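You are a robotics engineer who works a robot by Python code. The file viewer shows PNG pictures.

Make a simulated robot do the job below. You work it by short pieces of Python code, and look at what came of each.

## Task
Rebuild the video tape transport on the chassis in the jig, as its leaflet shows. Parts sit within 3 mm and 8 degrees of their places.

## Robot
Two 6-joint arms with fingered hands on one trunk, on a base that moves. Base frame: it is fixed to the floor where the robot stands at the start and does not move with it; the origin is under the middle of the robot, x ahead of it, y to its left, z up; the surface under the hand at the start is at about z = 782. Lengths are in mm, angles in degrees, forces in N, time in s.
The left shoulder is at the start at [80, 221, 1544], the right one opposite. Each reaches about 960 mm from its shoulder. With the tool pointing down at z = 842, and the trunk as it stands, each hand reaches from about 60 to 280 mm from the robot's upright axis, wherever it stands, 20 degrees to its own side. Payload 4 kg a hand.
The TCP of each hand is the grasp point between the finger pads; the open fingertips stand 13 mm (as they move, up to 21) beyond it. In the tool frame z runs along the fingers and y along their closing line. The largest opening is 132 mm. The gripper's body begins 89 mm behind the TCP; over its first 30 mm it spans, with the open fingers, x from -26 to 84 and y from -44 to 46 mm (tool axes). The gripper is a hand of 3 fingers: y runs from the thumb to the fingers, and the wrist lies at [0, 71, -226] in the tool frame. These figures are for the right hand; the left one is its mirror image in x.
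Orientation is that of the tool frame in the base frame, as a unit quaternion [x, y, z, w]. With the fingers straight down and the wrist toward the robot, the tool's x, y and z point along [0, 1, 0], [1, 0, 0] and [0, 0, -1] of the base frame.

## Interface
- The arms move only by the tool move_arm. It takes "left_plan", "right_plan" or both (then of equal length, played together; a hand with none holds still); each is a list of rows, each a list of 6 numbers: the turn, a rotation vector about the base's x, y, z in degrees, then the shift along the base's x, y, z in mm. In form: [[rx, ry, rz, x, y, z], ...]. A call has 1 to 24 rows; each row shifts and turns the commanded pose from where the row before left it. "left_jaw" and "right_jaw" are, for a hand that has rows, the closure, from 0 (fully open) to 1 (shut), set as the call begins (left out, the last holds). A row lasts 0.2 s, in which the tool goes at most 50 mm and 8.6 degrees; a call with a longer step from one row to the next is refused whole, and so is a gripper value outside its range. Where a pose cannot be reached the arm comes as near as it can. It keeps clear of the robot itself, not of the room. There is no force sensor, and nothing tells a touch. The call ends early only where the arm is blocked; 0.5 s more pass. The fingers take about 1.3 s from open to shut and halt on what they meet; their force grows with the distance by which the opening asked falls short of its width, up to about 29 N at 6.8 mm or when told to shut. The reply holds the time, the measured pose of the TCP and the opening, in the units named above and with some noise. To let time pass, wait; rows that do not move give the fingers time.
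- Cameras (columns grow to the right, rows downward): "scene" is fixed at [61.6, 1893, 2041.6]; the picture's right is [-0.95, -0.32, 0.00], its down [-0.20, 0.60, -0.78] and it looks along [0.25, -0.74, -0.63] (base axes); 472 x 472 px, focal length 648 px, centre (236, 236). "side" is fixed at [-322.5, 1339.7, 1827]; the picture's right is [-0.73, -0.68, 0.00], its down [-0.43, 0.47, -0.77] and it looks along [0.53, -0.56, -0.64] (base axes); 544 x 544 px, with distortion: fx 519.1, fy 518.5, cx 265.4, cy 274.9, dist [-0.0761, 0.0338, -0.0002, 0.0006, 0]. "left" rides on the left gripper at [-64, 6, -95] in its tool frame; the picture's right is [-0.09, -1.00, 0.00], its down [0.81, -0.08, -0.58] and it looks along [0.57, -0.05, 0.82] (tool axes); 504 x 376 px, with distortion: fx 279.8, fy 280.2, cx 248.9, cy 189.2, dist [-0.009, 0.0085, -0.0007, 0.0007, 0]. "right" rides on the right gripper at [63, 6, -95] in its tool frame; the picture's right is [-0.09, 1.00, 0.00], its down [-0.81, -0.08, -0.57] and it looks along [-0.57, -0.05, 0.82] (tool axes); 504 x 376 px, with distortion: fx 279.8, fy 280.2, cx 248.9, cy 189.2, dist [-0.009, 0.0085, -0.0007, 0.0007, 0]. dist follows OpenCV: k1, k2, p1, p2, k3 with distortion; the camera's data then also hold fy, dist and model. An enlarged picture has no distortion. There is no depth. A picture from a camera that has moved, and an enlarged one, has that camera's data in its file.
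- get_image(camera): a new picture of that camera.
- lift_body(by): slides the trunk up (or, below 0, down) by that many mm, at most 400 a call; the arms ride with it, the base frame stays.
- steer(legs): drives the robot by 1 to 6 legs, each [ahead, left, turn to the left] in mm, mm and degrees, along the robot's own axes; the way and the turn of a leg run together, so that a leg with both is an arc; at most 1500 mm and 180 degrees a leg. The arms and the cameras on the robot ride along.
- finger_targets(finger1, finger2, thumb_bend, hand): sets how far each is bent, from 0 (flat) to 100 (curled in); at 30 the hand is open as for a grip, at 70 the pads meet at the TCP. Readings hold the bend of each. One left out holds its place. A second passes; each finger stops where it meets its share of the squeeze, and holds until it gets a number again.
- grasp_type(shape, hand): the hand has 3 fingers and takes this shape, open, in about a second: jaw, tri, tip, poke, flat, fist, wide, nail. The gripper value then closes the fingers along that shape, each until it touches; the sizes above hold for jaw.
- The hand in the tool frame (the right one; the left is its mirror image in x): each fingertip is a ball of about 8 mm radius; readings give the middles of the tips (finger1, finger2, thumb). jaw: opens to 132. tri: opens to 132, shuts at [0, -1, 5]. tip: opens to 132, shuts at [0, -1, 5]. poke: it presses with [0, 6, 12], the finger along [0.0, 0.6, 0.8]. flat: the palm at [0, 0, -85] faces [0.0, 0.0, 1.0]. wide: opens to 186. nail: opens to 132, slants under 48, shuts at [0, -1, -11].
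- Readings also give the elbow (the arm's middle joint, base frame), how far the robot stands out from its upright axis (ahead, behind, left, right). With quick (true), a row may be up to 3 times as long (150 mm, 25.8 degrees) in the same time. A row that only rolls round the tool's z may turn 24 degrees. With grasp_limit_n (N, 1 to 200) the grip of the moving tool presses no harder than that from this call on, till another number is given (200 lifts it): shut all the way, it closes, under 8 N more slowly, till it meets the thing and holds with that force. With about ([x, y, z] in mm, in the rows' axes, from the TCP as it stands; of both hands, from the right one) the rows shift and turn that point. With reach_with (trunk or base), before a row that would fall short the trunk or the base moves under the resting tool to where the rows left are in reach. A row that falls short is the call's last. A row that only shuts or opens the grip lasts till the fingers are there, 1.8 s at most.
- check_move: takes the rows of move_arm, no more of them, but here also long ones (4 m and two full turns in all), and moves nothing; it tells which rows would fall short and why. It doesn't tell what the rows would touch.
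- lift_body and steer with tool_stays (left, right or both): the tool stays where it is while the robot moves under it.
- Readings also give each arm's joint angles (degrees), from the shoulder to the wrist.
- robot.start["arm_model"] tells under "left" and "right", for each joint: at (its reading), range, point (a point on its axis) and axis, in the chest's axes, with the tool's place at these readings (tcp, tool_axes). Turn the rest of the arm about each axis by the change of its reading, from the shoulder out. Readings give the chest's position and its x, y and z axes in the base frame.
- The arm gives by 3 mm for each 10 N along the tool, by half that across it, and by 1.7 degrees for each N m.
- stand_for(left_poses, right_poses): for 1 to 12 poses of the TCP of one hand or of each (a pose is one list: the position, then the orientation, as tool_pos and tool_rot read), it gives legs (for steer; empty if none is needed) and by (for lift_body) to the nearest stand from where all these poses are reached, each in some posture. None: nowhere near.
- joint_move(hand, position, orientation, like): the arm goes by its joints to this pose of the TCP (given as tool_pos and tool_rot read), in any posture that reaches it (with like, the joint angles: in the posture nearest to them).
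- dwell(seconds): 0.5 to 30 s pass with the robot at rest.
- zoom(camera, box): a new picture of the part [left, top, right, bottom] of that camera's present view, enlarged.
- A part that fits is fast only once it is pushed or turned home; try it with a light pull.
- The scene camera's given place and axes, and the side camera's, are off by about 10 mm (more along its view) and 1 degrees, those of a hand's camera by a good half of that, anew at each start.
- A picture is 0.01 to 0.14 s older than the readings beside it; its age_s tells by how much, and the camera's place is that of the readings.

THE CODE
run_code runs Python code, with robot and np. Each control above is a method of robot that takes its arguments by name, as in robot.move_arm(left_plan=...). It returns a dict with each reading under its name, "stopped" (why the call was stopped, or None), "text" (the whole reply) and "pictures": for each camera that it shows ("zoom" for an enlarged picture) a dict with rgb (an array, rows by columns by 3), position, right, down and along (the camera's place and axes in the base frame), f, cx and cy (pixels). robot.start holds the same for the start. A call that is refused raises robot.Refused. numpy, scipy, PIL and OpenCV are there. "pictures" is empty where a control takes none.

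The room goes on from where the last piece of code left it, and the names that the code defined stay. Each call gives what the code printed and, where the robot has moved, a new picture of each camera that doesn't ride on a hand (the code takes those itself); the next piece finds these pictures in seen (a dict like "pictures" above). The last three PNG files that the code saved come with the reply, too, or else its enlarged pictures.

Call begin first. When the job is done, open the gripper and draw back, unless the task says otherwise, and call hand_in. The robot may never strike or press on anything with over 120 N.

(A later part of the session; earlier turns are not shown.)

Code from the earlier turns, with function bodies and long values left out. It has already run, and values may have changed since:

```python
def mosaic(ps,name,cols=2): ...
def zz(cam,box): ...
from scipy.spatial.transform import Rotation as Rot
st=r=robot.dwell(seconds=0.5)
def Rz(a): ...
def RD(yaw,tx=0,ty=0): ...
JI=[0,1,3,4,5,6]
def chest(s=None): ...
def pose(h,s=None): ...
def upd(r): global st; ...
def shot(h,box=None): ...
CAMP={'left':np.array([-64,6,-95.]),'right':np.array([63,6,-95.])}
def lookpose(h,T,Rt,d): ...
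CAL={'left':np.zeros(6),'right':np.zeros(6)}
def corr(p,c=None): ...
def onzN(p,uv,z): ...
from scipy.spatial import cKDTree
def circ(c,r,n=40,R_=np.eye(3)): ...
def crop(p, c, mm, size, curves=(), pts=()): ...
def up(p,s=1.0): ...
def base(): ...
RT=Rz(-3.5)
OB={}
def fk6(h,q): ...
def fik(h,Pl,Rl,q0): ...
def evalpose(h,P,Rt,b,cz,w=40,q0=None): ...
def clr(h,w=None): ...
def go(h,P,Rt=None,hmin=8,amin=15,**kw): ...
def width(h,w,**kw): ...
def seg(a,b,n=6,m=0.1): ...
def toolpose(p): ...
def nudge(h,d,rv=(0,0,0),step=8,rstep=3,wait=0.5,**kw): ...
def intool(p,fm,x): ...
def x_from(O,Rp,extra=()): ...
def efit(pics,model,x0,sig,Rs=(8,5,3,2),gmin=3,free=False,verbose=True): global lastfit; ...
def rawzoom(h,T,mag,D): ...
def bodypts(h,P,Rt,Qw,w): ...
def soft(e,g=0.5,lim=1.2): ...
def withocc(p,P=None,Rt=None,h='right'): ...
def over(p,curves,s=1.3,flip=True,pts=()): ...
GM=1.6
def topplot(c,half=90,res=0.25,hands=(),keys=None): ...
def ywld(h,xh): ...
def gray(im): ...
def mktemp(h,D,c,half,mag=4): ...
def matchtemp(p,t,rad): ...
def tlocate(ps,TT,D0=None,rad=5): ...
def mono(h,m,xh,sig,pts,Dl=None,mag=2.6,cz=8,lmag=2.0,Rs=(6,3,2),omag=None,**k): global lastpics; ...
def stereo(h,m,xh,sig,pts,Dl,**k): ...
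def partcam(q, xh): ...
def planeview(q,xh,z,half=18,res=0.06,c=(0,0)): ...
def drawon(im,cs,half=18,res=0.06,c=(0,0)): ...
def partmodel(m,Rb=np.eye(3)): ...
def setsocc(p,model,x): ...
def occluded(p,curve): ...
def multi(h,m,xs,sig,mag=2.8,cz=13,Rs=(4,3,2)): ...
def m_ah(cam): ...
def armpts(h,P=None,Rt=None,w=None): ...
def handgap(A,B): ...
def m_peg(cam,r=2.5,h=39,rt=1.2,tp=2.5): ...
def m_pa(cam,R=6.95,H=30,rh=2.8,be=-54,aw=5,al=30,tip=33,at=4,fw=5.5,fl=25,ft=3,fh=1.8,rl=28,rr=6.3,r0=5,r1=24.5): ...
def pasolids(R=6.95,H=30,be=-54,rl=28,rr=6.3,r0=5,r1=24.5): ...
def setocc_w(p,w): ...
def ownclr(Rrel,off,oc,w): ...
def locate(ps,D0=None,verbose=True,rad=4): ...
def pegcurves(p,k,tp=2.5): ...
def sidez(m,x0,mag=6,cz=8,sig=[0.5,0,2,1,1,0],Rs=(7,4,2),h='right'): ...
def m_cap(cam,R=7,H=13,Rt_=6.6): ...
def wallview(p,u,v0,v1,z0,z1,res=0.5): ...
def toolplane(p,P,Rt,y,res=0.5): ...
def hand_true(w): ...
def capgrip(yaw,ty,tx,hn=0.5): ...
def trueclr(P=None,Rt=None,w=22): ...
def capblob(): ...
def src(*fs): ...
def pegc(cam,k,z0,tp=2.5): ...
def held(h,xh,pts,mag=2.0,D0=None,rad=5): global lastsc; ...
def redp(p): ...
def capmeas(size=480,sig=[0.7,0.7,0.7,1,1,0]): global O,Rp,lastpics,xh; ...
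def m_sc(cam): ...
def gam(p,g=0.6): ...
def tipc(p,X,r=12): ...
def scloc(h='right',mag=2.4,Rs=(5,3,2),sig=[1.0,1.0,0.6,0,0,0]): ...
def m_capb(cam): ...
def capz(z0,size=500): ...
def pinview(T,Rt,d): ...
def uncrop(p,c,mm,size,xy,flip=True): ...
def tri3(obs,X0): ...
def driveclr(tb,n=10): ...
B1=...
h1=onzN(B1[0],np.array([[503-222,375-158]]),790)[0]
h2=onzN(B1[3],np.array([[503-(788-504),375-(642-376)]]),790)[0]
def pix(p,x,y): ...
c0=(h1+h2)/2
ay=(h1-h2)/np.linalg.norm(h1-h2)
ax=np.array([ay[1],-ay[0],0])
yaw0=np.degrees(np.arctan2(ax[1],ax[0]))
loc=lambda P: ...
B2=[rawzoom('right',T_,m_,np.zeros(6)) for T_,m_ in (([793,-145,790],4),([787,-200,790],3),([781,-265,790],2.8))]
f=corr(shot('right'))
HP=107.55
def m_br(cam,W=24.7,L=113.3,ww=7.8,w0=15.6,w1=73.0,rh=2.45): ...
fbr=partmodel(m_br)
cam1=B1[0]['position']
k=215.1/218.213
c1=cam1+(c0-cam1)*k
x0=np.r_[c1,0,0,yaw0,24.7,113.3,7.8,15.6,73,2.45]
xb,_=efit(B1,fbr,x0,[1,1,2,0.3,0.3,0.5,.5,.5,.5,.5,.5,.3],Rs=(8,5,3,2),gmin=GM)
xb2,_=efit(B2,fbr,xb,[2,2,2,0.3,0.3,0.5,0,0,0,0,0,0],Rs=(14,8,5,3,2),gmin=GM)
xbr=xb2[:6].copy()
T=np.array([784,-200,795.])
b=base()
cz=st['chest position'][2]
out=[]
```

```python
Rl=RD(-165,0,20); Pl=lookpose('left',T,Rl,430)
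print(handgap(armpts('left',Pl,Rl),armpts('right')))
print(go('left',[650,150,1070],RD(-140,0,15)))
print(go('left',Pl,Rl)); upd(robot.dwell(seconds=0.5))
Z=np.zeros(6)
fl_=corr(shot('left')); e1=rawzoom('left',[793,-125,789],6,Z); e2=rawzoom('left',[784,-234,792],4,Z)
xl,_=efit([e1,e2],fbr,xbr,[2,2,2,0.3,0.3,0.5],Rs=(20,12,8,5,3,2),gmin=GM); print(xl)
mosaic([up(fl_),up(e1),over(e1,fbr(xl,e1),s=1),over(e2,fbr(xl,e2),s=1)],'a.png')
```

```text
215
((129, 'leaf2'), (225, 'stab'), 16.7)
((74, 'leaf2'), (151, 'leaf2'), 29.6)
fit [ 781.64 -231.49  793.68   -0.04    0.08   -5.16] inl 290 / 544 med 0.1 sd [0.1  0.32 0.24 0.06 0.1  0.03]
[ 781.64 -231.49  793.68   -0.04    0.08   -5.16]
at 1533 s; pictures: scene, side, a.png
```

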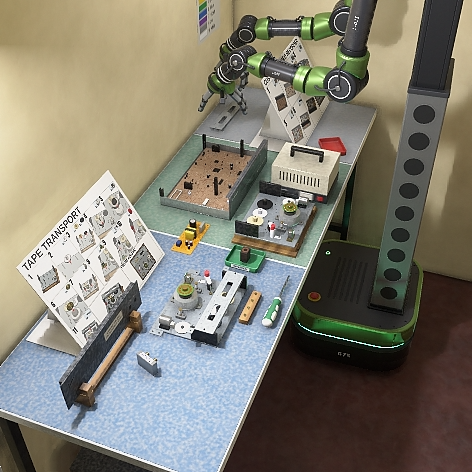

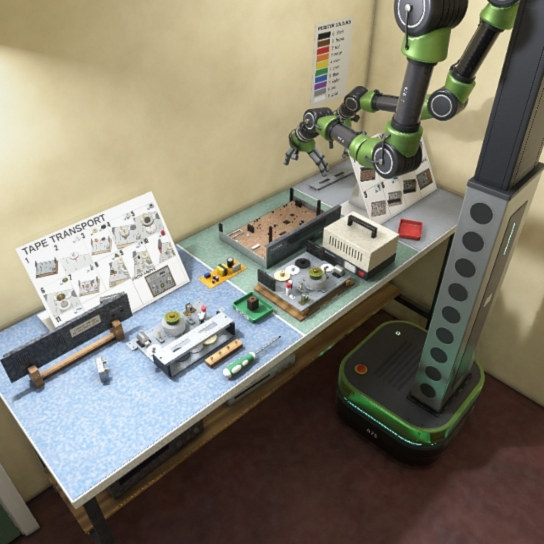

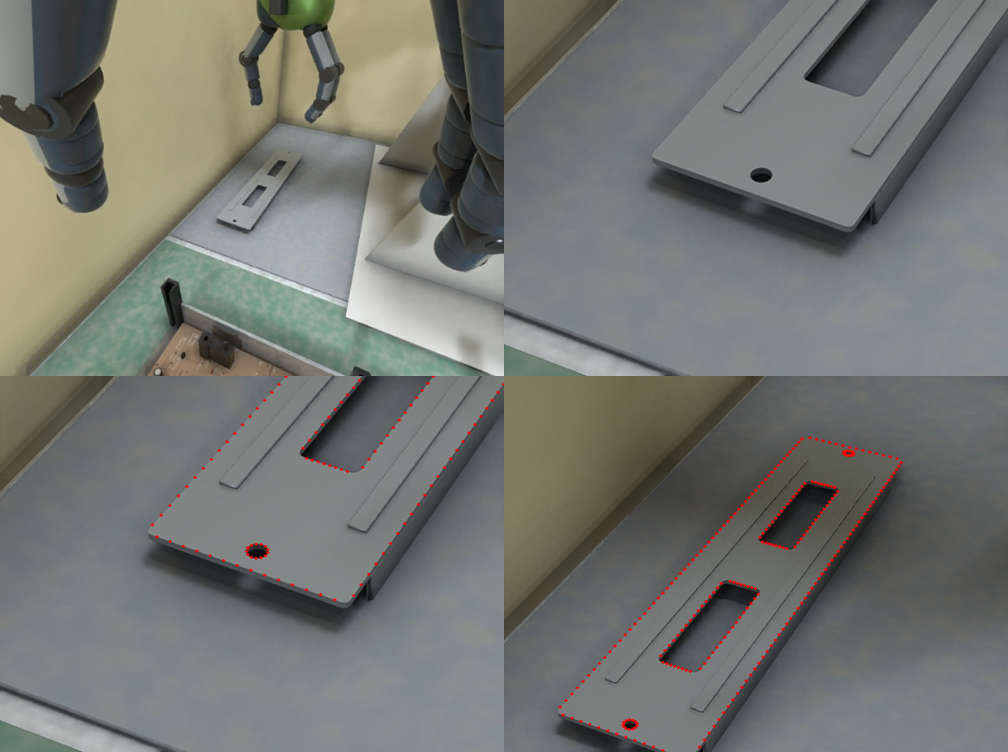

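```python
Ob,Rb_=fbr.PR(xl)
def onlocal(p,xy,axis,val,Ob=Ob,Rb_=Rb_):
    u,v=503-xy[0],375-xy[1]; d=p['along']+p['right']*(u-p['cx'])/p['f']+p['down']*(v-p['cy'])/p['f']
    o=Rb_.T@(p['position']-Ob); d=Rb_.T@d; t=(val-o[axis])/d[axis]; return o+t*d
c_=Ob+Rb_@[-25,101,-6]
im=crop(e1,c_,30,600,[Ob+np.array([[-25,101.5,0],[-25,101.5,-10],[-25,80,-10]])@Rb_.T],[Ob+Rb_@[-25,101.5,-z_] for z_ in (0,5,10)])[::-1,::-1]
print(onlocal(e1,(372,222),0,-25),onlocal(e1,(374,191),0,-25),onlocal(e1,(440,128),0,-25))
ew=rawzoom('left',[858,-200,785],4,Z)
wl=[np.array([RT@[u_,v_,782] for v_ in (-260,-60)]) for u_ in (865,873,881)]
mosaic([im,crop(ew,[858,-200,785],110,600,wl)[::-1,::-1]],'a.png')
```

```text
[-25.   100.63  -9.18] [-25.   100.2   -0.34] [-25.    62.85 -10.51]
at 1533 s; pictures: a.png
```

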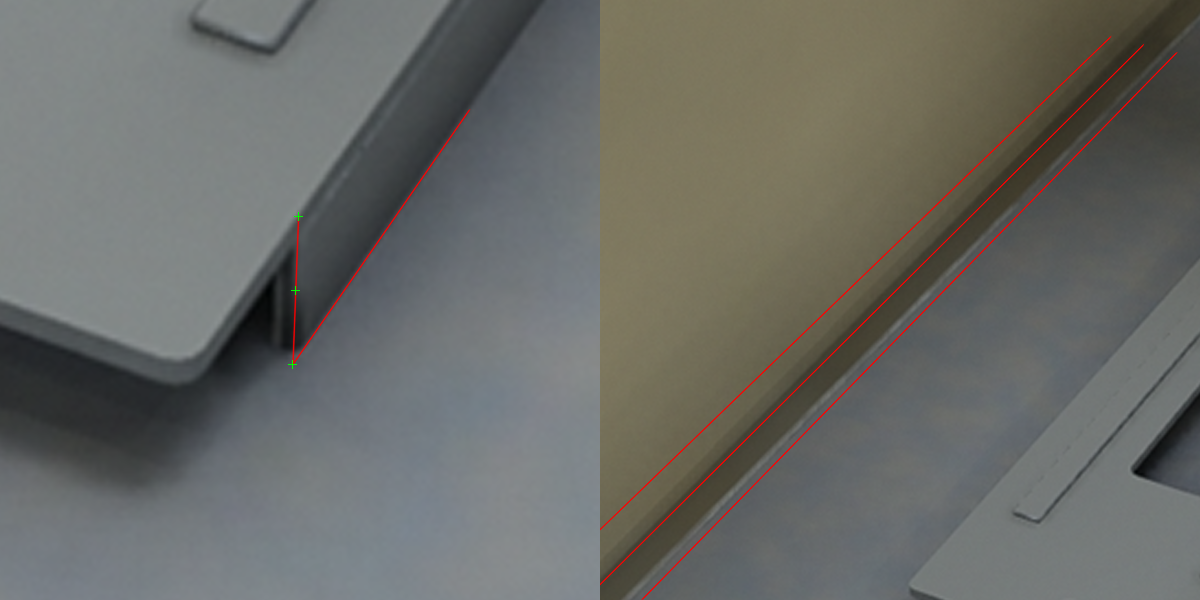

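```python
width('right',86)
def brpics(x,h='right',D=None,pts=((0,85,0),(0,25,0),(0,-25,0)),mags=(3.2,2.2,2.0)):
    O_,R_=fbr.PR(x); ps=[]
    for t,m_ in zip(pts,mags):
        p=rawzoom(h,O_+R_@t,m_,np.zeros(6) if D is None else D)
        if h=='right': P,Rt=toolpose(p); withocc(p,P,Rt,h)
        ps.append(p)
    return ps
def brgoal(x,dz):
    O_,R_=fbr.PR(x); Rg=RD(180+x[5],0,0); return O_+Rz(x[5])@[-12,0,0]+[0,0,5+dz],Rg
Pg,Rg=brgoal(xbr,0); b=base(); print(Pg,b,st['chest position'])
for dz in (60,30,0):
    r=evalpose('right',Pg+[0,0,dz],Rg,b,st['chest position'][2],86,np.array(st['right_joint angles'])[JI]); print(dz,np.round(r['q']),r['mg'],r['hand'],r['arm'])
print(go('right',Pg+[0,0,55],Rg,hmin=6,step=15)); upd(robot.dwell(seconds=0.5)); print(st['right_joint angles'],clr('right'),st['chest position'],pose('right')[0])
ps=brpics(xbr); xbr,_=efit(ps,fbr,xbr,[2,2,2,0.3,0.3,0.5],Rs=(14,8,5,3,2),gmin=GM)
a=zz('scene',[205,20,345,160]); s_=zz('side',[300,70,440,210])
mosaic([a,s_,up(shot('left')),over(ps[1],fbr(xbr,ps[1]),s=1)],'a.png')
```

```text
[ 772.09 -232.63  797.39] [174.4 -24.    0.2] [177.1, -24.6, 1581.9]
60 [  -2.   15.   55.   -9.  -31. -167.] 5.3 (11, 'wall') (30, 'leaf2')
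30 [  -2.   19.   44.  -12.  -24. -164.] 8.2 (11, 'wall') (15, 'leaf2')
0 [  -2.   27.   25.  -22.  -13. -153.] 18.8 (11, 'wall') (10, 'leaf2')
((11, 'wall'), (28, 'leaf2'), 5.9)
[-2.7, 15.4, 0.0, 55.1, -9.9, -31.2, -165.9] ((12, 'wall'), (27, 'leaf2')) [177.2, -24.6, 1581.9] [ 771.  -231.2  852.6]
fit [ 780.75 -233.47  794.23    0.26   -0.14   -4.82] inl 289 / 816 med 0.08 sd [0.01 0.05 0.09 0.04 0.14 0.01]
at 1535 s; pictures: scene, side, a.png
```

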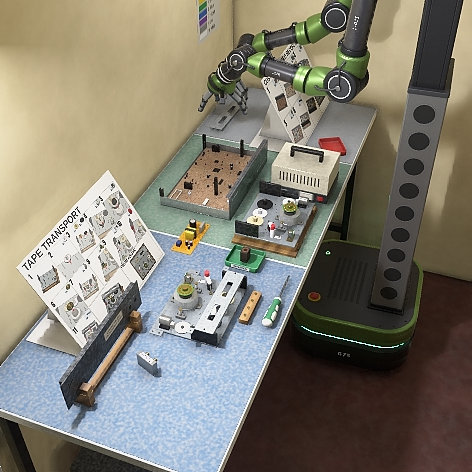

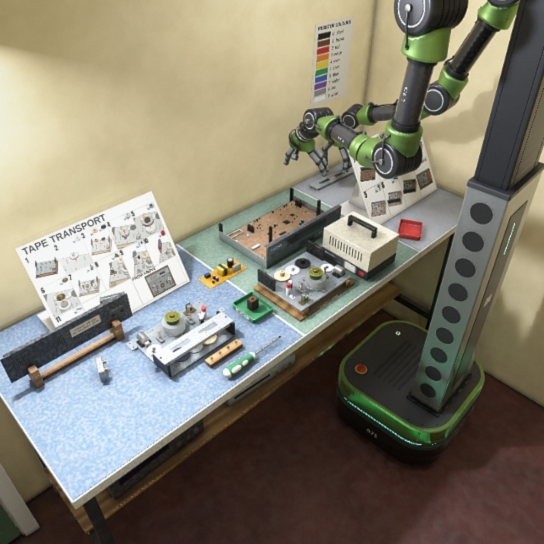

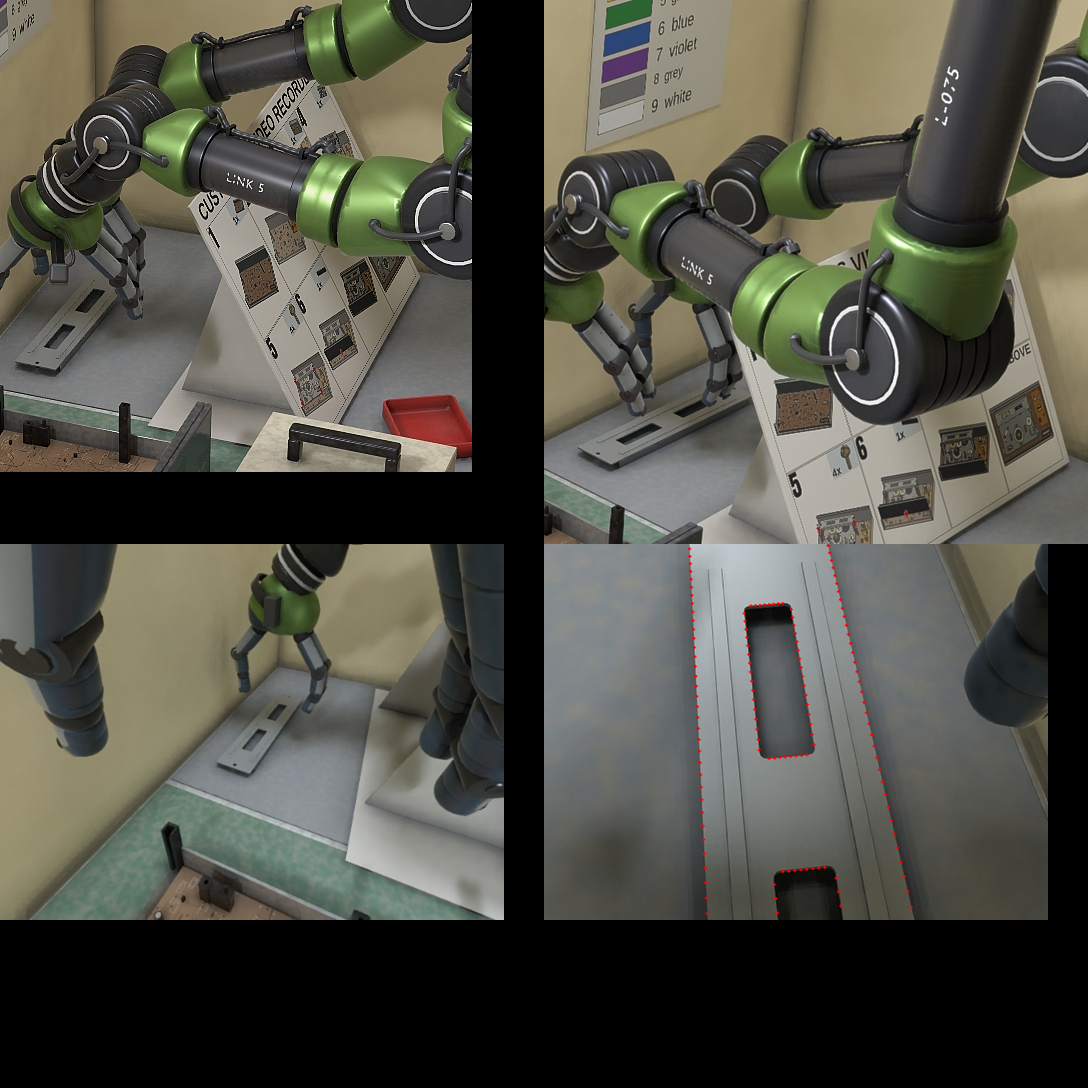

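```python
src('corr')
Pg,Rg=brgoal(xbr,0); b=base(); cp,cR=chest()
q,e,Q,m=fik('right',cR.T@(Pg-cp),cR.T@Rg,np.array(st['right_joint angles'])[JI]); pts,nh=bodypts('right',Pg,Rg,Q@cR.T+cp,86)
d,j=cKDTree(OB['leaf2']).query(pts[:,:3]); d-=pts[:,3]; k=np.argsort(d)[:5]; print(np.c_[pts[k],d[k],OB['leaf2'][j[k]]]); print(Q@cR.T+cp)
v=OB['leaf2']; top=v[v[:,2]>1048]
ims=[]
for cam,box in (('scene',[235,15,335,115]),('side',[330,90,440,200])):
    p=corr(shot(cam,box)); ims.append(over(p,[top[::3]],s=1.1,flip=False))
fl_=corr(shot('left')); 
mosaic(ims,'a.png')
```

```text
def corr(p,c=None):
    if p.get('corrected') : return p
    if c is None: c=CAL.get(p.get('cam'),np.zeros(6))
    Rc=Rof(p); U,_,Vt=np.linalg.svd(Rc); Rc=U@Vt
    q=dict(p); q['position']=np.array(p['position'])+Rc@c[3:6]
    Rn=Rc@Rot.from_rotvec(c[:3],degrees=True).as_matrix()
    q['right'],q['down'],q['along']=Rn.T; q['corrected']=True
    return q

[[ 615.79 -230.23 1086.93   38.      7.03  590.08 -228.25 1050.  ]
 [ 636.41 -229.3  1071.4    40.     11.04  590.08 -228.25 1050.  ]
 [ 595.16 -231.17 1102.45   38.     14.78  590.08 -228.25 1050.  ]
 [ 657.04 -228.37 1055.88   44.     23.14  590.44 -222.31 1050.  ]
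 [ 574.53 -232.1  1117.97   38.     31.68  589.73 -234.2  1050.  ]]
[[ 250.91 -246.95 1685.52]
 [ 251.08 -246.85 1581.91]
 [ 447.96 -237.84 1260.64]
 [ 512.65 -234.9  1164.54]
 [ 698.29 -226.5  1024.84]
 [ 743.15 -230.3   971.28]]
at 1535 s; pictures: a.png
```

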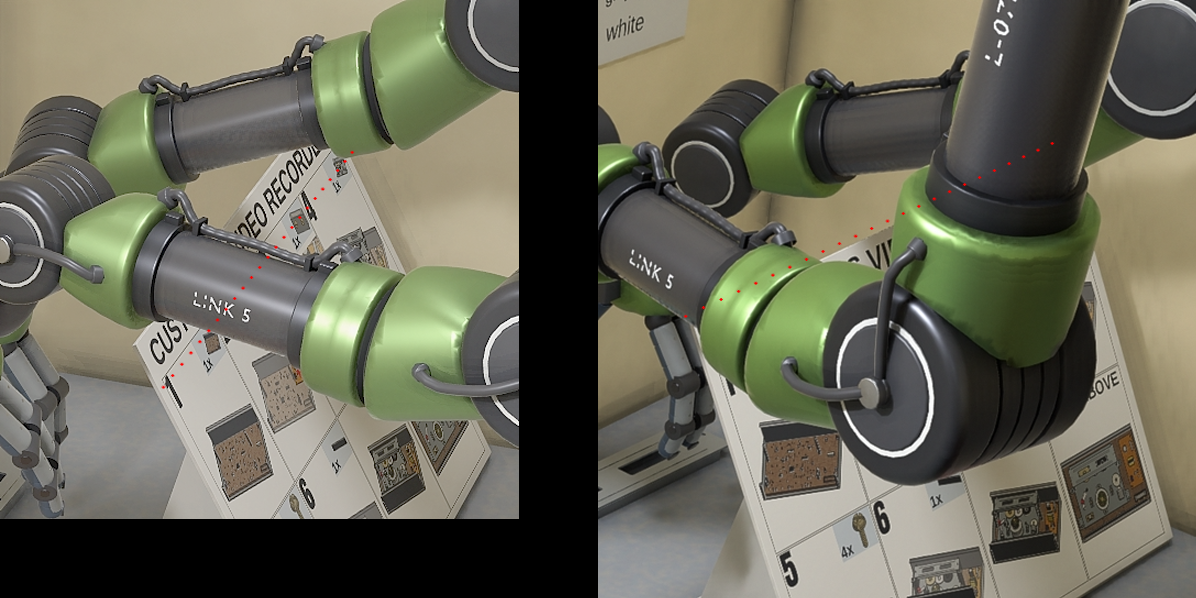

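```python
print(CAL.keys())
T2=np.array([590,-200,1050.]); b=base(); cz=st['chest position'][2]; out=[]
for yw in (-185,-175,-165):
    for tx in (-25,-10,0):
        for ty in (25,35,45):
            for d in (380,450):
                Rl2=RD(yw,tx,ty); P=lookpose('left',T2,Rl2,d); r=evalpose('left',P,Rl2,b,cz,100,np.array(st['left_joint angles'])[JI])
                if r and r['mg']>4: out.append((min(r['hand'][0],r['arm'][0],r['mg']*6),yw,tx,ty,d,np.round(P),np.round(r['q']),r['mg'],r['hand'],r['arm'],np.round(P+Rl2@CAMP['left'])))
out.sort(key=lambda t:-t[0]-t[3])
for o in out[:14]: print(*o)
```

```text
dict_keys(['left', 'right', 'side'])
103 -165 -25 45 380 [ 530.   54. 1097.] [   3.  -21.  126.   28.  -76. -143.] 20.8 (103, 'leaf2') (244, 'stab') [ 504.  164. 1119.]
112 -175 -25 35 380 [ 594.   51. 1137.] [  -3.   -2.  120.   23.  -94. -146.] 21.1 (112, 'leaf2') (217, 'stab') [ 597.  158. 1177.]
101 -175 -25 45 380 [ 575.   61. 1097.] [   4.  -10.  117.   33.  -83. -151.] 21.0 (101, 'leaf2') (225, 'stab') [ 569.  173. 1119.]
100.19999999999999 -165 -25 45 450 [ 514.  121. 1109.] [  20.  -21.  128.   35.  -86. -155.] 16.7 (173, 'leaf2') (249, 'stab') [ 488.  231. 1132.]
94.19999999999999 -165 -10 45 380 [ 518.   51. 1097.] [  -1.  -31.  131.   27.  -58. -149.] 15.7 (106, 'leaf2') (274, 'stab') [ 487.  159. 1119.]
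103.80000000000001 -185 -25 35 380 [ 638.   46. 1137.] [  -3.    8.  109.   27.  -96. -155.] 17.3 (125, 'leaf2') (172, 'wall') [ 659.  152. 1177.]
103.19999999999999 -165 -25 35 380 [ 551.   48. 1137.] [  -4.  -12.  130.   18.  -90. -137.] 17.2 (109, 'leaf2') (237, 'stab') [ 535.  154. 1177.]
87.6 -165 0 45 380 [ 510.   49. 1095.] [  -5.  -37.  132.   26.  -43. -154.] 14.6 (109, 'leaf2') (281, 'stab') [ 475.  156. 1117.]
95.4 -175 -10 35 380 [ 571.   49. 1141.] [  -5.  -13.  131.   21.  -80. -151.] 15.9 (116, 'leaf2') (241, 'stab') [ 563.  155. 1182.]
82.80000000000001 -185 -25 45 380 [ 620.   59. 1097.] [   3.    1.  105.   36.  -88. -158.] 13.8 (111, 'leaf2') (200, 'wall') [ 634.  171. 1119.]
76.19999999999999 -175 -25 45 450 [ 571.  129. 1109.] [  17.   -8.  117.   37.  -92. -159.] 12.7 (169, 'leaf2') (225, 'stab') [ 565.  242. 1132.]
93.6 -185 -10 25 380 [ 620.   28. 1182.] [ -12.    3.  126.   15.  -94. -156.] 15.6 (145, 'leaf2') (215, 'stab') [ 633.  126. 1241.]
80.4 -175 -25 35 450 [ 596.  117. 1160.] [   8.    0.  122.   28. -102. -153.] 13.4 (178, 'leaf2') (217, 'stab') [ 598.  224. 1200.]
80.4 -165 -25 35 450 [ 541.  113. 1160.] [   9.  -12.  134.   24.  -98. -146.] 13.4 (178, 'leaf2') (235, 'stab') [ 524.  219. 1200.]
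at 1535 s; pictures: none, as the robot has not moved
```

```python
Rl2=RD(-175,-25,45); P2=lookpose('left',T2,Rl2,380)
print(handgap(armpts('left',P2,Rl2),armpts('right')))
print(go('left',[690,70,1090],RD(-168,-10,30)))
print(go('left',P2,Rl2)); upd(robot.dwell(seconds=0.5))
p=rawzoom('left',[610,-180,1065],2.0,Z)
P,Rt=pose('right'); cp,cR=chest(); _,_,_,Q=fk6('right',np.array(st['right_joint angles'])[JI]); Qw=Q@cR.T+cp
mosaic([over(p,[top[::2]],s=2,pts=[Qw[4],Qw[3]*0.5+Qw[4]*0.5])],'a.png',1)
```

```text
222
((68, 'leaf2'), (168, 'leaf2'), 21.3)
((94, 'leaf2'), (212, 'wall'), 20.9)
at 1539 s; pictures: scene, side, a.png
```

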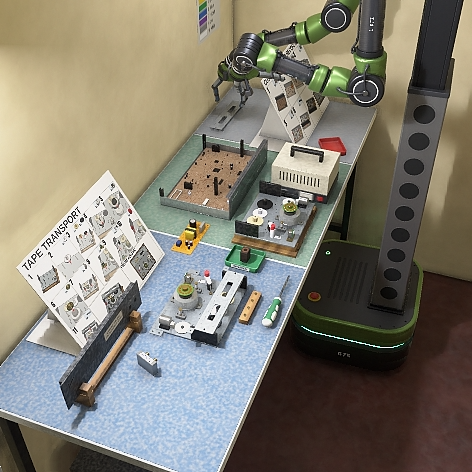

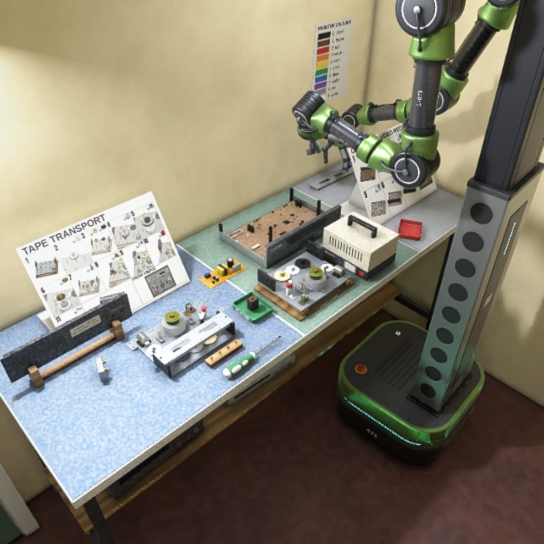

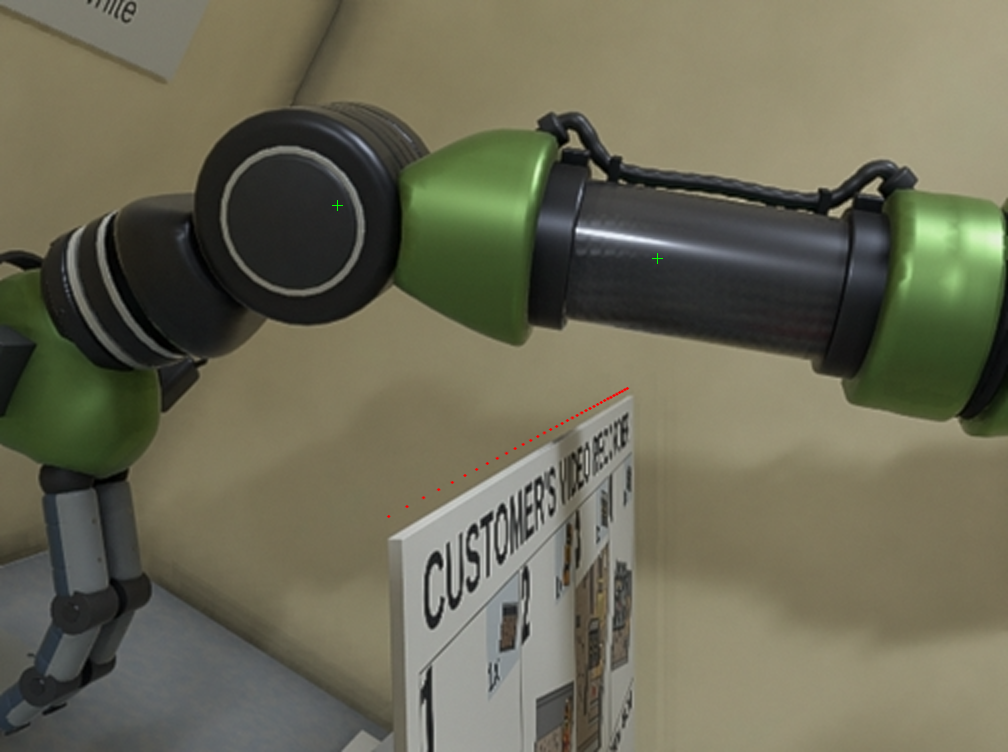

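```python
def brgoal(x,dz):
    O_,R_=fbr.PR(x); Rg=RD(180+x[5],-1.2,0); return O_+Rz(x[5])@[-12,0,0]+[0,0,4.4+dz],Rg
def brmeas(x,**k):
    ps=brpics(x,**k); x,_=efit(ps,fbr,x,[2,2,2,0.3,0.3,0.5],Rs=(14,8,5,3,2),gmin=GM,verbose=False); P,Rt=toolpose(ps[0])
    Pg,Rg=brgoal(x,0); print('plate',x,'inl',lastfit['inl'],'tcp-goal',P-Pg,'rot err',Rot.from_matrix(Rg@Rt.T).as_rotvec(degrees=True),st['chest position'][2],st['right_joint angles'])
    return x,P,Rt,ps
ims=[]
xbr,P,Rt,ps=brmeas(xbr)
for dz in (30,12):
    Pg,Rg=brgoal(xbr,dz); nudge('right',Pg-P,Rot.from_matrix(Rg@Rt.T).as_rotvec(degrees=True),step=8)
    xbr,P,Rt,ps=brmeas(xbr); print(clr('right')); ims.append(up(rawzoom('left',[610,-200,1065],3.0,Z)))
mosaic(ims+[up(shot('right')),over(ps[1],fbr(xbr,ps[1]),s=1)],'a.png')
```

```text
plate [ 780.68 -233.45  794.22    0.25   -0.15   -4.82] inl 288 tcp-goal [-0.27 -1.29 56.25] rot err [0.43 1.11 0.05] 1581.9 [-2.7, 15.5, 0.0, 55.1, -9.9, -31.2, -165.9]
plate [ 781.49 -233.79  792.4     0.33    0.02   -4.9 ] inl 260 tcp-goal [-0.38 -0.93 29.95] rot err [-0.26  0.04  0.05] 1580.5 [-2.4, 19.2, 0.0, 44.7, -10.2, -25.4, -165.0]
((12, 'wall'), (15, 'leaf2'))
plate [ 781.75 -233.6   792.07    0.2    -0.24   -4.86] inl 237 tcp-goal [ 0.42 -0.   10.77] rot err [-0.21  0.3   0.03] 1580.5 [-2.5, 23.1, 0.0, 34.4, -13.6, -19.2, -161.3]
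((11, 'wall'), (9, 'leaf2'))
at 1542 s; pictures: scene, side, a.png
```

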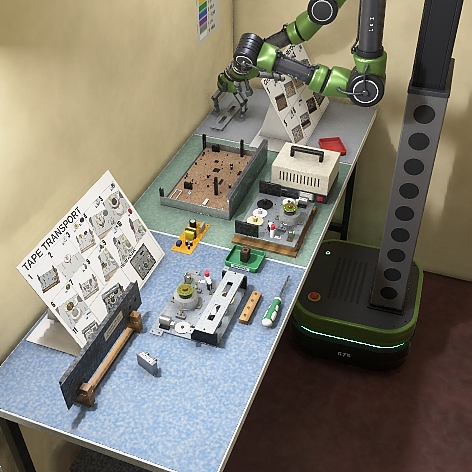

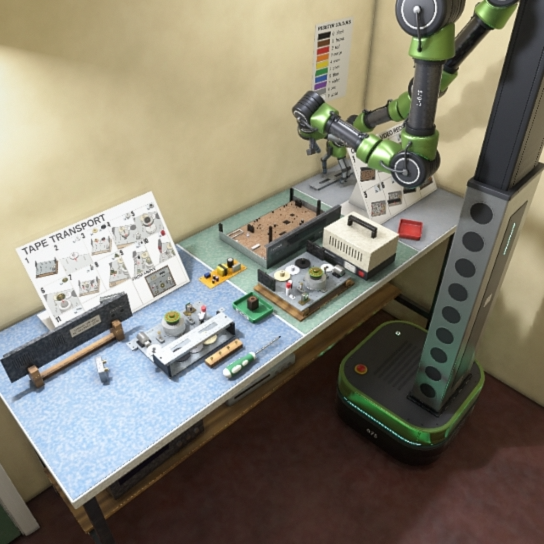

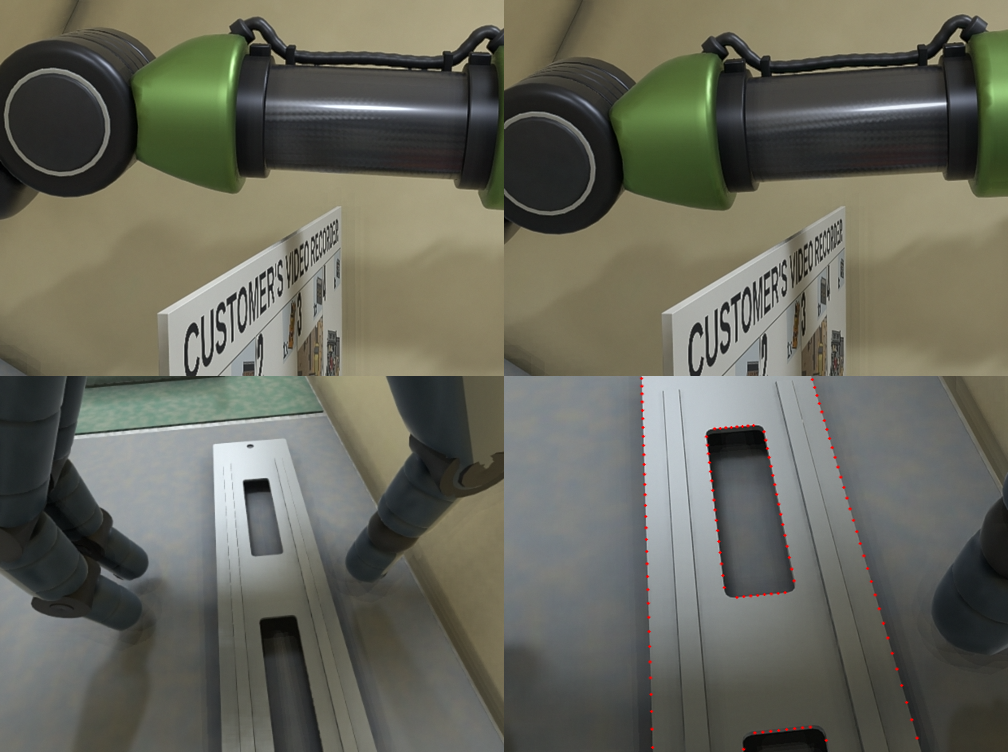

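```python
for dz in (3.5,0.5):
    Pg,Rg=brgoal(xbr,dz); nudge('right',Pg-P,soft(Rot.from_matrix(Rg@Rt.T).as_rotvec(degrees=True),lim=0.7),step=3)
    xbr,P,Rt,ps=brmeas(xbr)
O_,R_=fbr.PR(xbr); print('tips in plate frame',np.round((P+np.array(st['right_fingertips'])@Rt.T-O_)@R_,1))
def tipzoom():
    P,Rt=pose('right'); t=np.array(st['right_fingertips']); return [up(rawzoom('right',P+Rt@c,3.2,Z)) for c in ((t[0]+t[1])/2,t[2])]
mosaic(tipzoom()+[up(rawzoom('left',[610,-200,1065],3.0,Z))],'a.png')
```

```text
plate [ 781.17 -233.06  792.64    0.18   -0.06   -4.91] inl 218 tcp-goal [0.89 0.24 3.49] rot err [-0.03 -0.4   0.02] 1580.5 [-2.6, 26.0, 0.0, 28.0, -16.6, -16.3, -158.2]
plate [ 781.3  -233.63  792.81    0.17   -0.03   -4.89] inl 212 tcp-goal [-0.37 -0.05  0.14] rot err [0.31 0.14 0.01] 1580.5 [-2.8, 26.2, 0.0, 26.7, -19.6, -14.9, -155.3]
tips in plate frame [[-63.2 -11.7   0.3]
 [-64.2  11.4   0.5]
 [ 39.6  -0.2  -0. ]]
at 1545 s; pictures: scene, side, a.png
```

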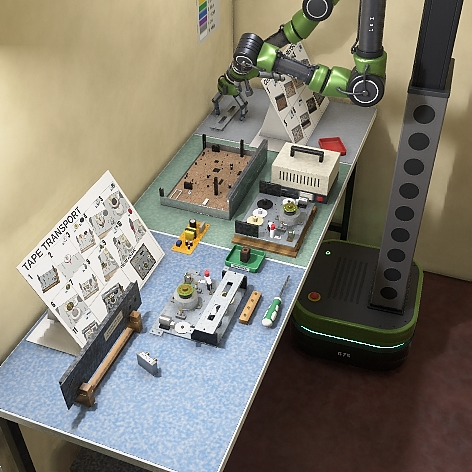

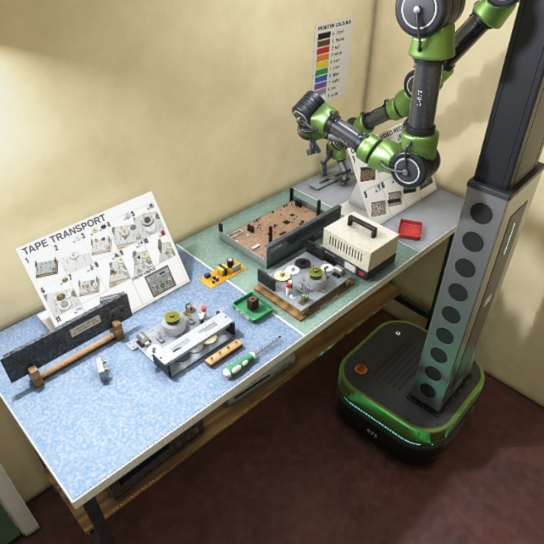

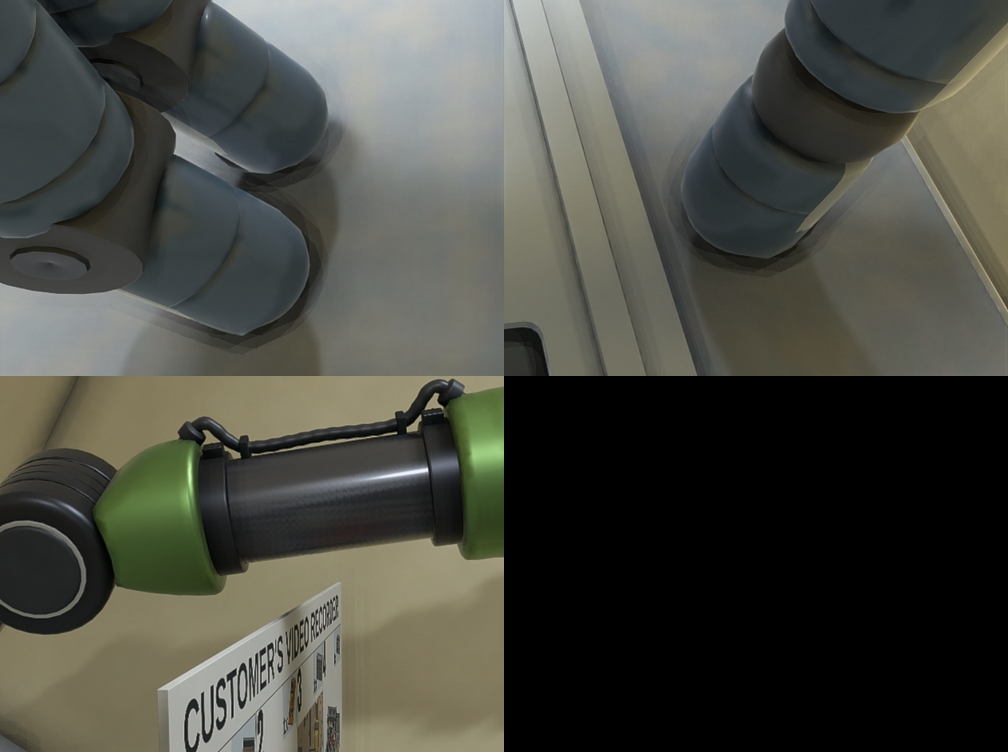

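```python
def tipsin():
    O_,R_=fbr.PR(xbr); print('   tips',np.round((P+np.array(st['right_fingertips'])@Rt.T-O_)@R_,1).tolist(),st['right_gripper_width'])
for w in (70,62,54):
    width('right',w,grasp_limit_n=25); upd(robot.dwell(seconds=0.5))
    g=xbr.copy(); P_,Rt_=pose('right'); O_,R_=fbr.PR(xbr); tx=((P_+Rt_@st['right_fingertips'][2]-O_)@R_)[0]
    if tx<33.3: g[:3]+=R_@[tx-33.3,0,0]
    xbr,P,Rt,ps=brmeas(g); tipsin()
mosaic(tipzoom()+[up(shot('right')),over(ps[1],fbr(xbr,ps[1]),s=1)],'a.png')
```

```text
plate [ 782.31 -234.2   791.24    0.19   -0.91   -6.15] inl 51 tcp-goal [-0.92  0.09  0.63] rot err [ 0.29  0.16 -1.22] 1580.5 [-2.7, 26.0, 0.0, 27.2, -19.2, -15.2, -155.7]
   tips [[-56.1, -12.8, 1.4], [-55.7, 10.8, 1.8], [31.0, 1.4, -0.5]] 69.8
plate [ 779.39 -233.33  789.93    2.46   11.53   -4.21] inl 86 tcp-goal [ 2.01 -0.38  1.93] rot err [0.3  0.17 0.71] 1580.5 [-2.7, 26.0, 0.0, 27.2, -19.2, -15.2, -155.7]
   tips [[-48.2, -11.6, -8.4], [-48.0, 12.2, -7.6], [29.1, -1.4, 7.4]] 61.6
plate [ 770.32 -232.79  791.2     0.17   -0.06   -4.18] inl 218 tcp-goal [11.08 -0.92  0.67] rot err [0.3  0.17 0.74] 1580.5 [-2.7, 26.0, 0.0, 27.2, -19.2, -15.2, -155.7]
   tips [[-34.5, -11.7, 0.6], [-35.8, 12.5, 0.9], [34.7, -0.6, 0.2]] 53.9
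at 1551 s; pictures: scene, side, a.png
```

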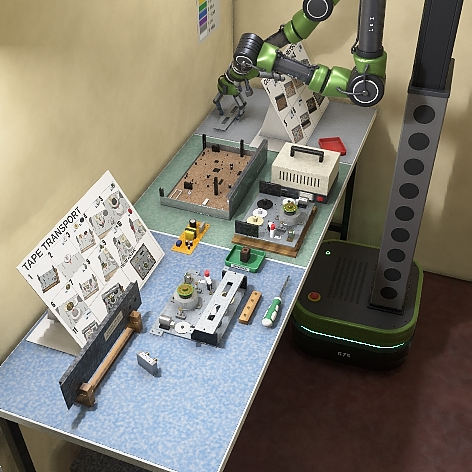

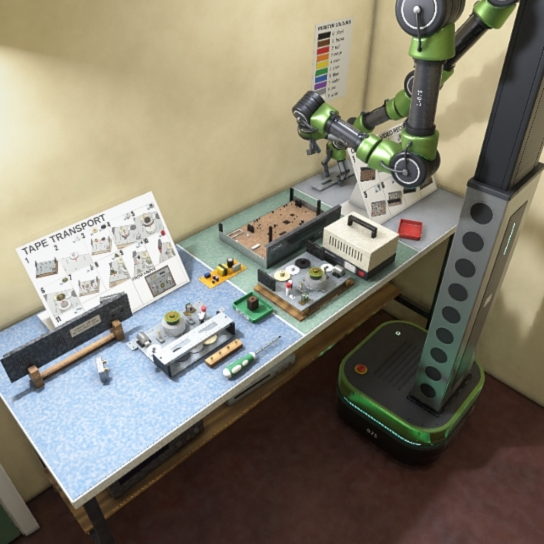

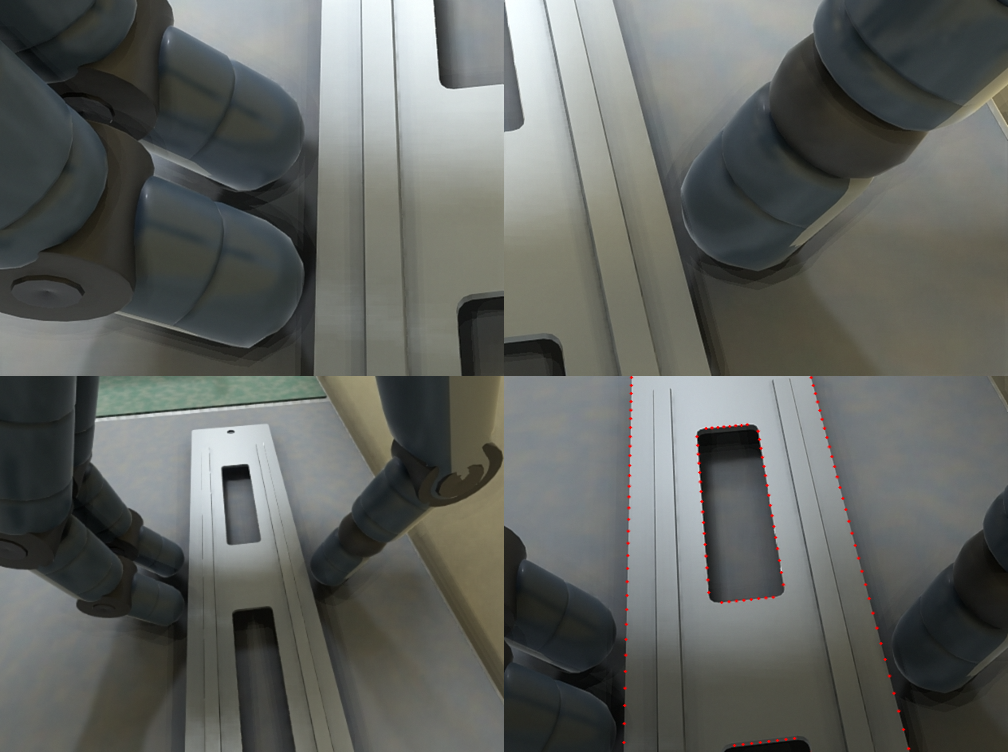

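```python
nudge('right',[0,0,-0.5],[0,0,0],step=1)
xbr,P,Rt,ps=brmeas(xbr); tipsin()
width('right',45.5,grasp_limit_n=25); upd(robot.dwell(seconds=1.0))
xbr,P,Rt,ps=brmeas(xbr); tipsin()
def brhand(x,p): 
    return x_from(*intool(p,fbr,x),[])
xh=brhand(xbr,ps[0]); print('xh',xh)
nudge('right',[0,0,5],[0,0,0],step=2.5,wait=1.0)
xbr,P,Rt,ps=brmeas(xbr+[0,0,5,0,0,0]); tipsin(); print('xh',brhand(xbr,ps[0]))
mosaic(tipzoom()+[over(ps[0],fbr(xbr,ps[0]),s=1),over(ps[1],fbr(xbr,ps[1]),s=1)],'a.png')
```

```text
plate [ 771.43 -232.96  792.91    0.14   -0.01   -4.22] inl 218 tcp-goal [11.12 -0.27  0.45] rot err [0.3  0.17 0.73] 1580.5 [-2.8, 26.2, 0.0, 26.9, -19.7, -15.0, -155.2]
   tips [[-34.5, -11.0, 0.3], [-35.8, 13.2, 0.7], [34.7, 0.1, 0.0]] 53.9
plate [ 771.11 -232.89  792.94    0.16   -0.03   -4.23] inl 200 tcp-goal [11.33 -0.24  0.52] rot err [0.3  0.16 0.73] 1580.5 [-2.8, 26.1, 0.0, 26.9, -19.6, -15.0, -155.2]
   tips [[-31.4, -11.7, 0.5], [-31.7, 13.9, 0.3], [31.1, 0.4, 0.5]] 47.0
xh [ 0.56 -0.78  4.91  1.03  0.45 90.74]
plate [ 770.9  -233.16  791.97    0.12   -0.05   -4.26] inl 209 tcp-goal [10.4   0.25  6.04] rot err [0.35 0.23 0.66] 1580.5 [-2.9, 23.9, 0.0, 32.0, -16.8, -17.8, -158.2]
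   tips [[-31.9, -10.9, 5.4], [-32.4, 13.3, 5.9], [30.8, 1.1, 5.3]] 45.8
xh [ 0.94 -1.83 10.42  0.99  0.45 90.66]
at 1556 s; pictures: scene, side, a.png
```

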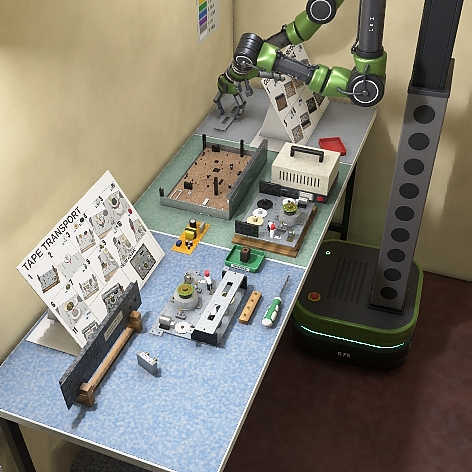

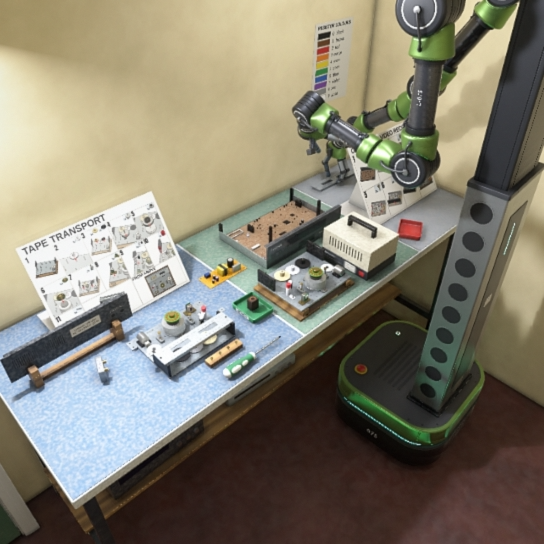

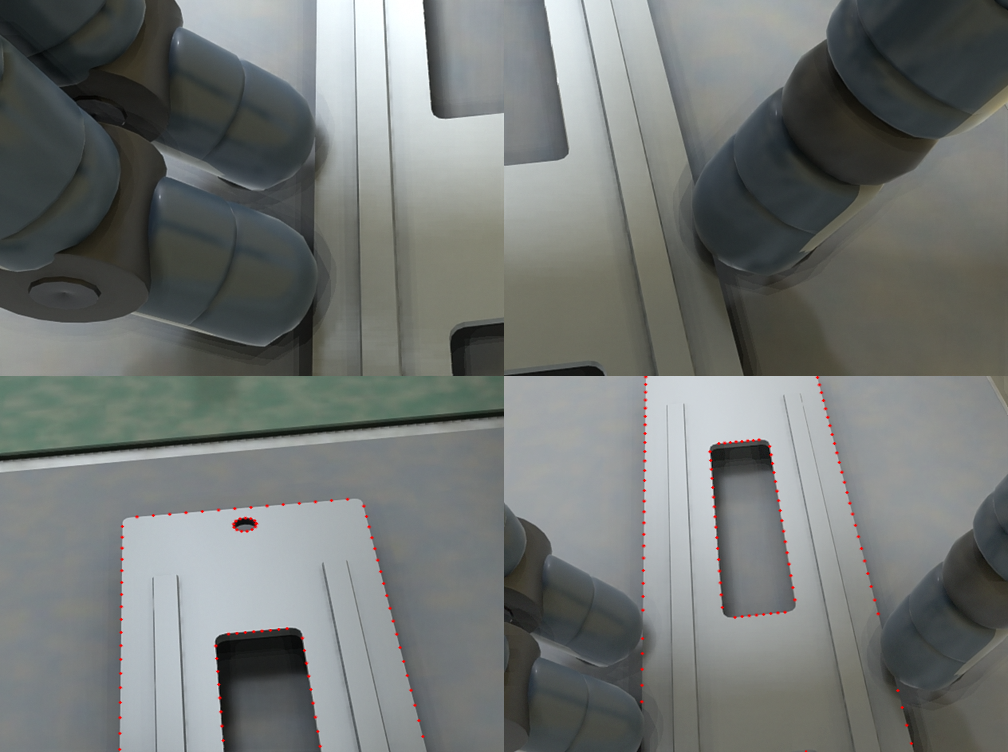

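```python
width('right',60); upd(robot.dwell(seconds=0.5))
xbr,P,Rt,ps=brmeas(xbr); tipsin()
def tipz():
    O_,R_=fbr.PR(xbr); return (P+np.array(st['right_fingertips'])@Rt.T-O_)@R_
t=tipz(); O_,R_=fbr.PR(xbr); cen=(t[:2].mean(0)+t[2])/2
nudge('right',-R_@[cen[0],cen[1],cen[2]-0.5],[0.3,0,0.7],step=2.5)
xbr,P,Rt,ps=brmeas(xbr); tipsin()
for i in range(3):
    nudge('right',[0,0,-0.9],[0,0,0],step=1)
    xbr,P,Rt,ps=brmeas(xbr); tipsin(); print('   ',st['right_fingertips'])
mosaic(tipzoom(),'a.png')
```

```text
plate [ 770.95 -233.23  791.99    0.1    -0.07   -4.25] inl 226 tcp-goal [10.49  0.03  5.82] rot err [0.34 0.19 0.67] 1580.5 [-2.9, 24.0, 0.0, 31.8, -16.8, -17.7, -158.2]
   tips [[-40.3, -10.7, 5.9], [-39.8, 13.4, 5.4], [38.1, 0.1, 5.8]] 60.5
plate [ 770.83 -231.25  791.93    0.17   -0.05   -4.21] inl 226 tcp-goal [11.73 -1.17  0.44] rot err [-0.19 -0.04  0.16] 1580.5 [-2.4, 26.5, 0.0, 26.2, -16.2, -14.6, -158.9]
   tips [[-38.9, -12.1, 0.6], [-38.6, 12.0, 0.3], [39.4, -0.6, 0.2]] 60.5
plate [ 769.9  -231.41  792.33    0.19    0.14   -4.21] inl 231 tcp-goal [12.35 -1.56  0.42] rot err [-0.26  0.05 -0.26] 1580.5 [-2.3, 26.7, 0.0, 25.8, -15.2, -14.0, -160.3]
   tips [[-38.1, -12.7, 0.4], [-38.0, 11.4, 0.1], [39.1, -0.0, -0.5]] 59.0
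    [[11.9, 38.5, 5.1], [-12.2, 38.3, 5.4], [-0.4, -38.8, 4.6]]
plate [ 769.82 -231.38  792.23    0.18    0.18   -4.22] inl 227 tcp-goal [12.76 -1.61 -0.  ] rot err [-0.23  0.08 -0.29] 1581.5 [-2.3, 27.2, 0.0, 24.7, -15.9, -13.4, -159.6]
   tips [[-37.7, -12.7, -0.1], [-37.6, 11.4, -0.4], [39.4, -0.3, -1.5]] 59.2
    [[11.9, 38.5, 5.1], [-12.2, 38.3, 5.4], [-0.2, -38.7, 5.3]]
plate [ 770.62 -232.82  791.22    0.05    0.     -4.18] inl 227 tcp-goal [12.99 -1.64 -0.22] rot err [-0.07  0.46 -0.35] 1581.6 [-2.2, 27.4, 0.0, 24.2, -16.3, -13.0, -159.3]
   tips [[-37.4, -12.8, -0.4], [-37.4, 11.3, -0.7], [38.9, -0.0, -0.8]] 59.2
    [[11.9, 38.5, 5.1], [-12.2, 38.3, 5.4], [-0.4, -37.9, 4.5]]
at 1562 s; pictures: scene, side, a.png
```

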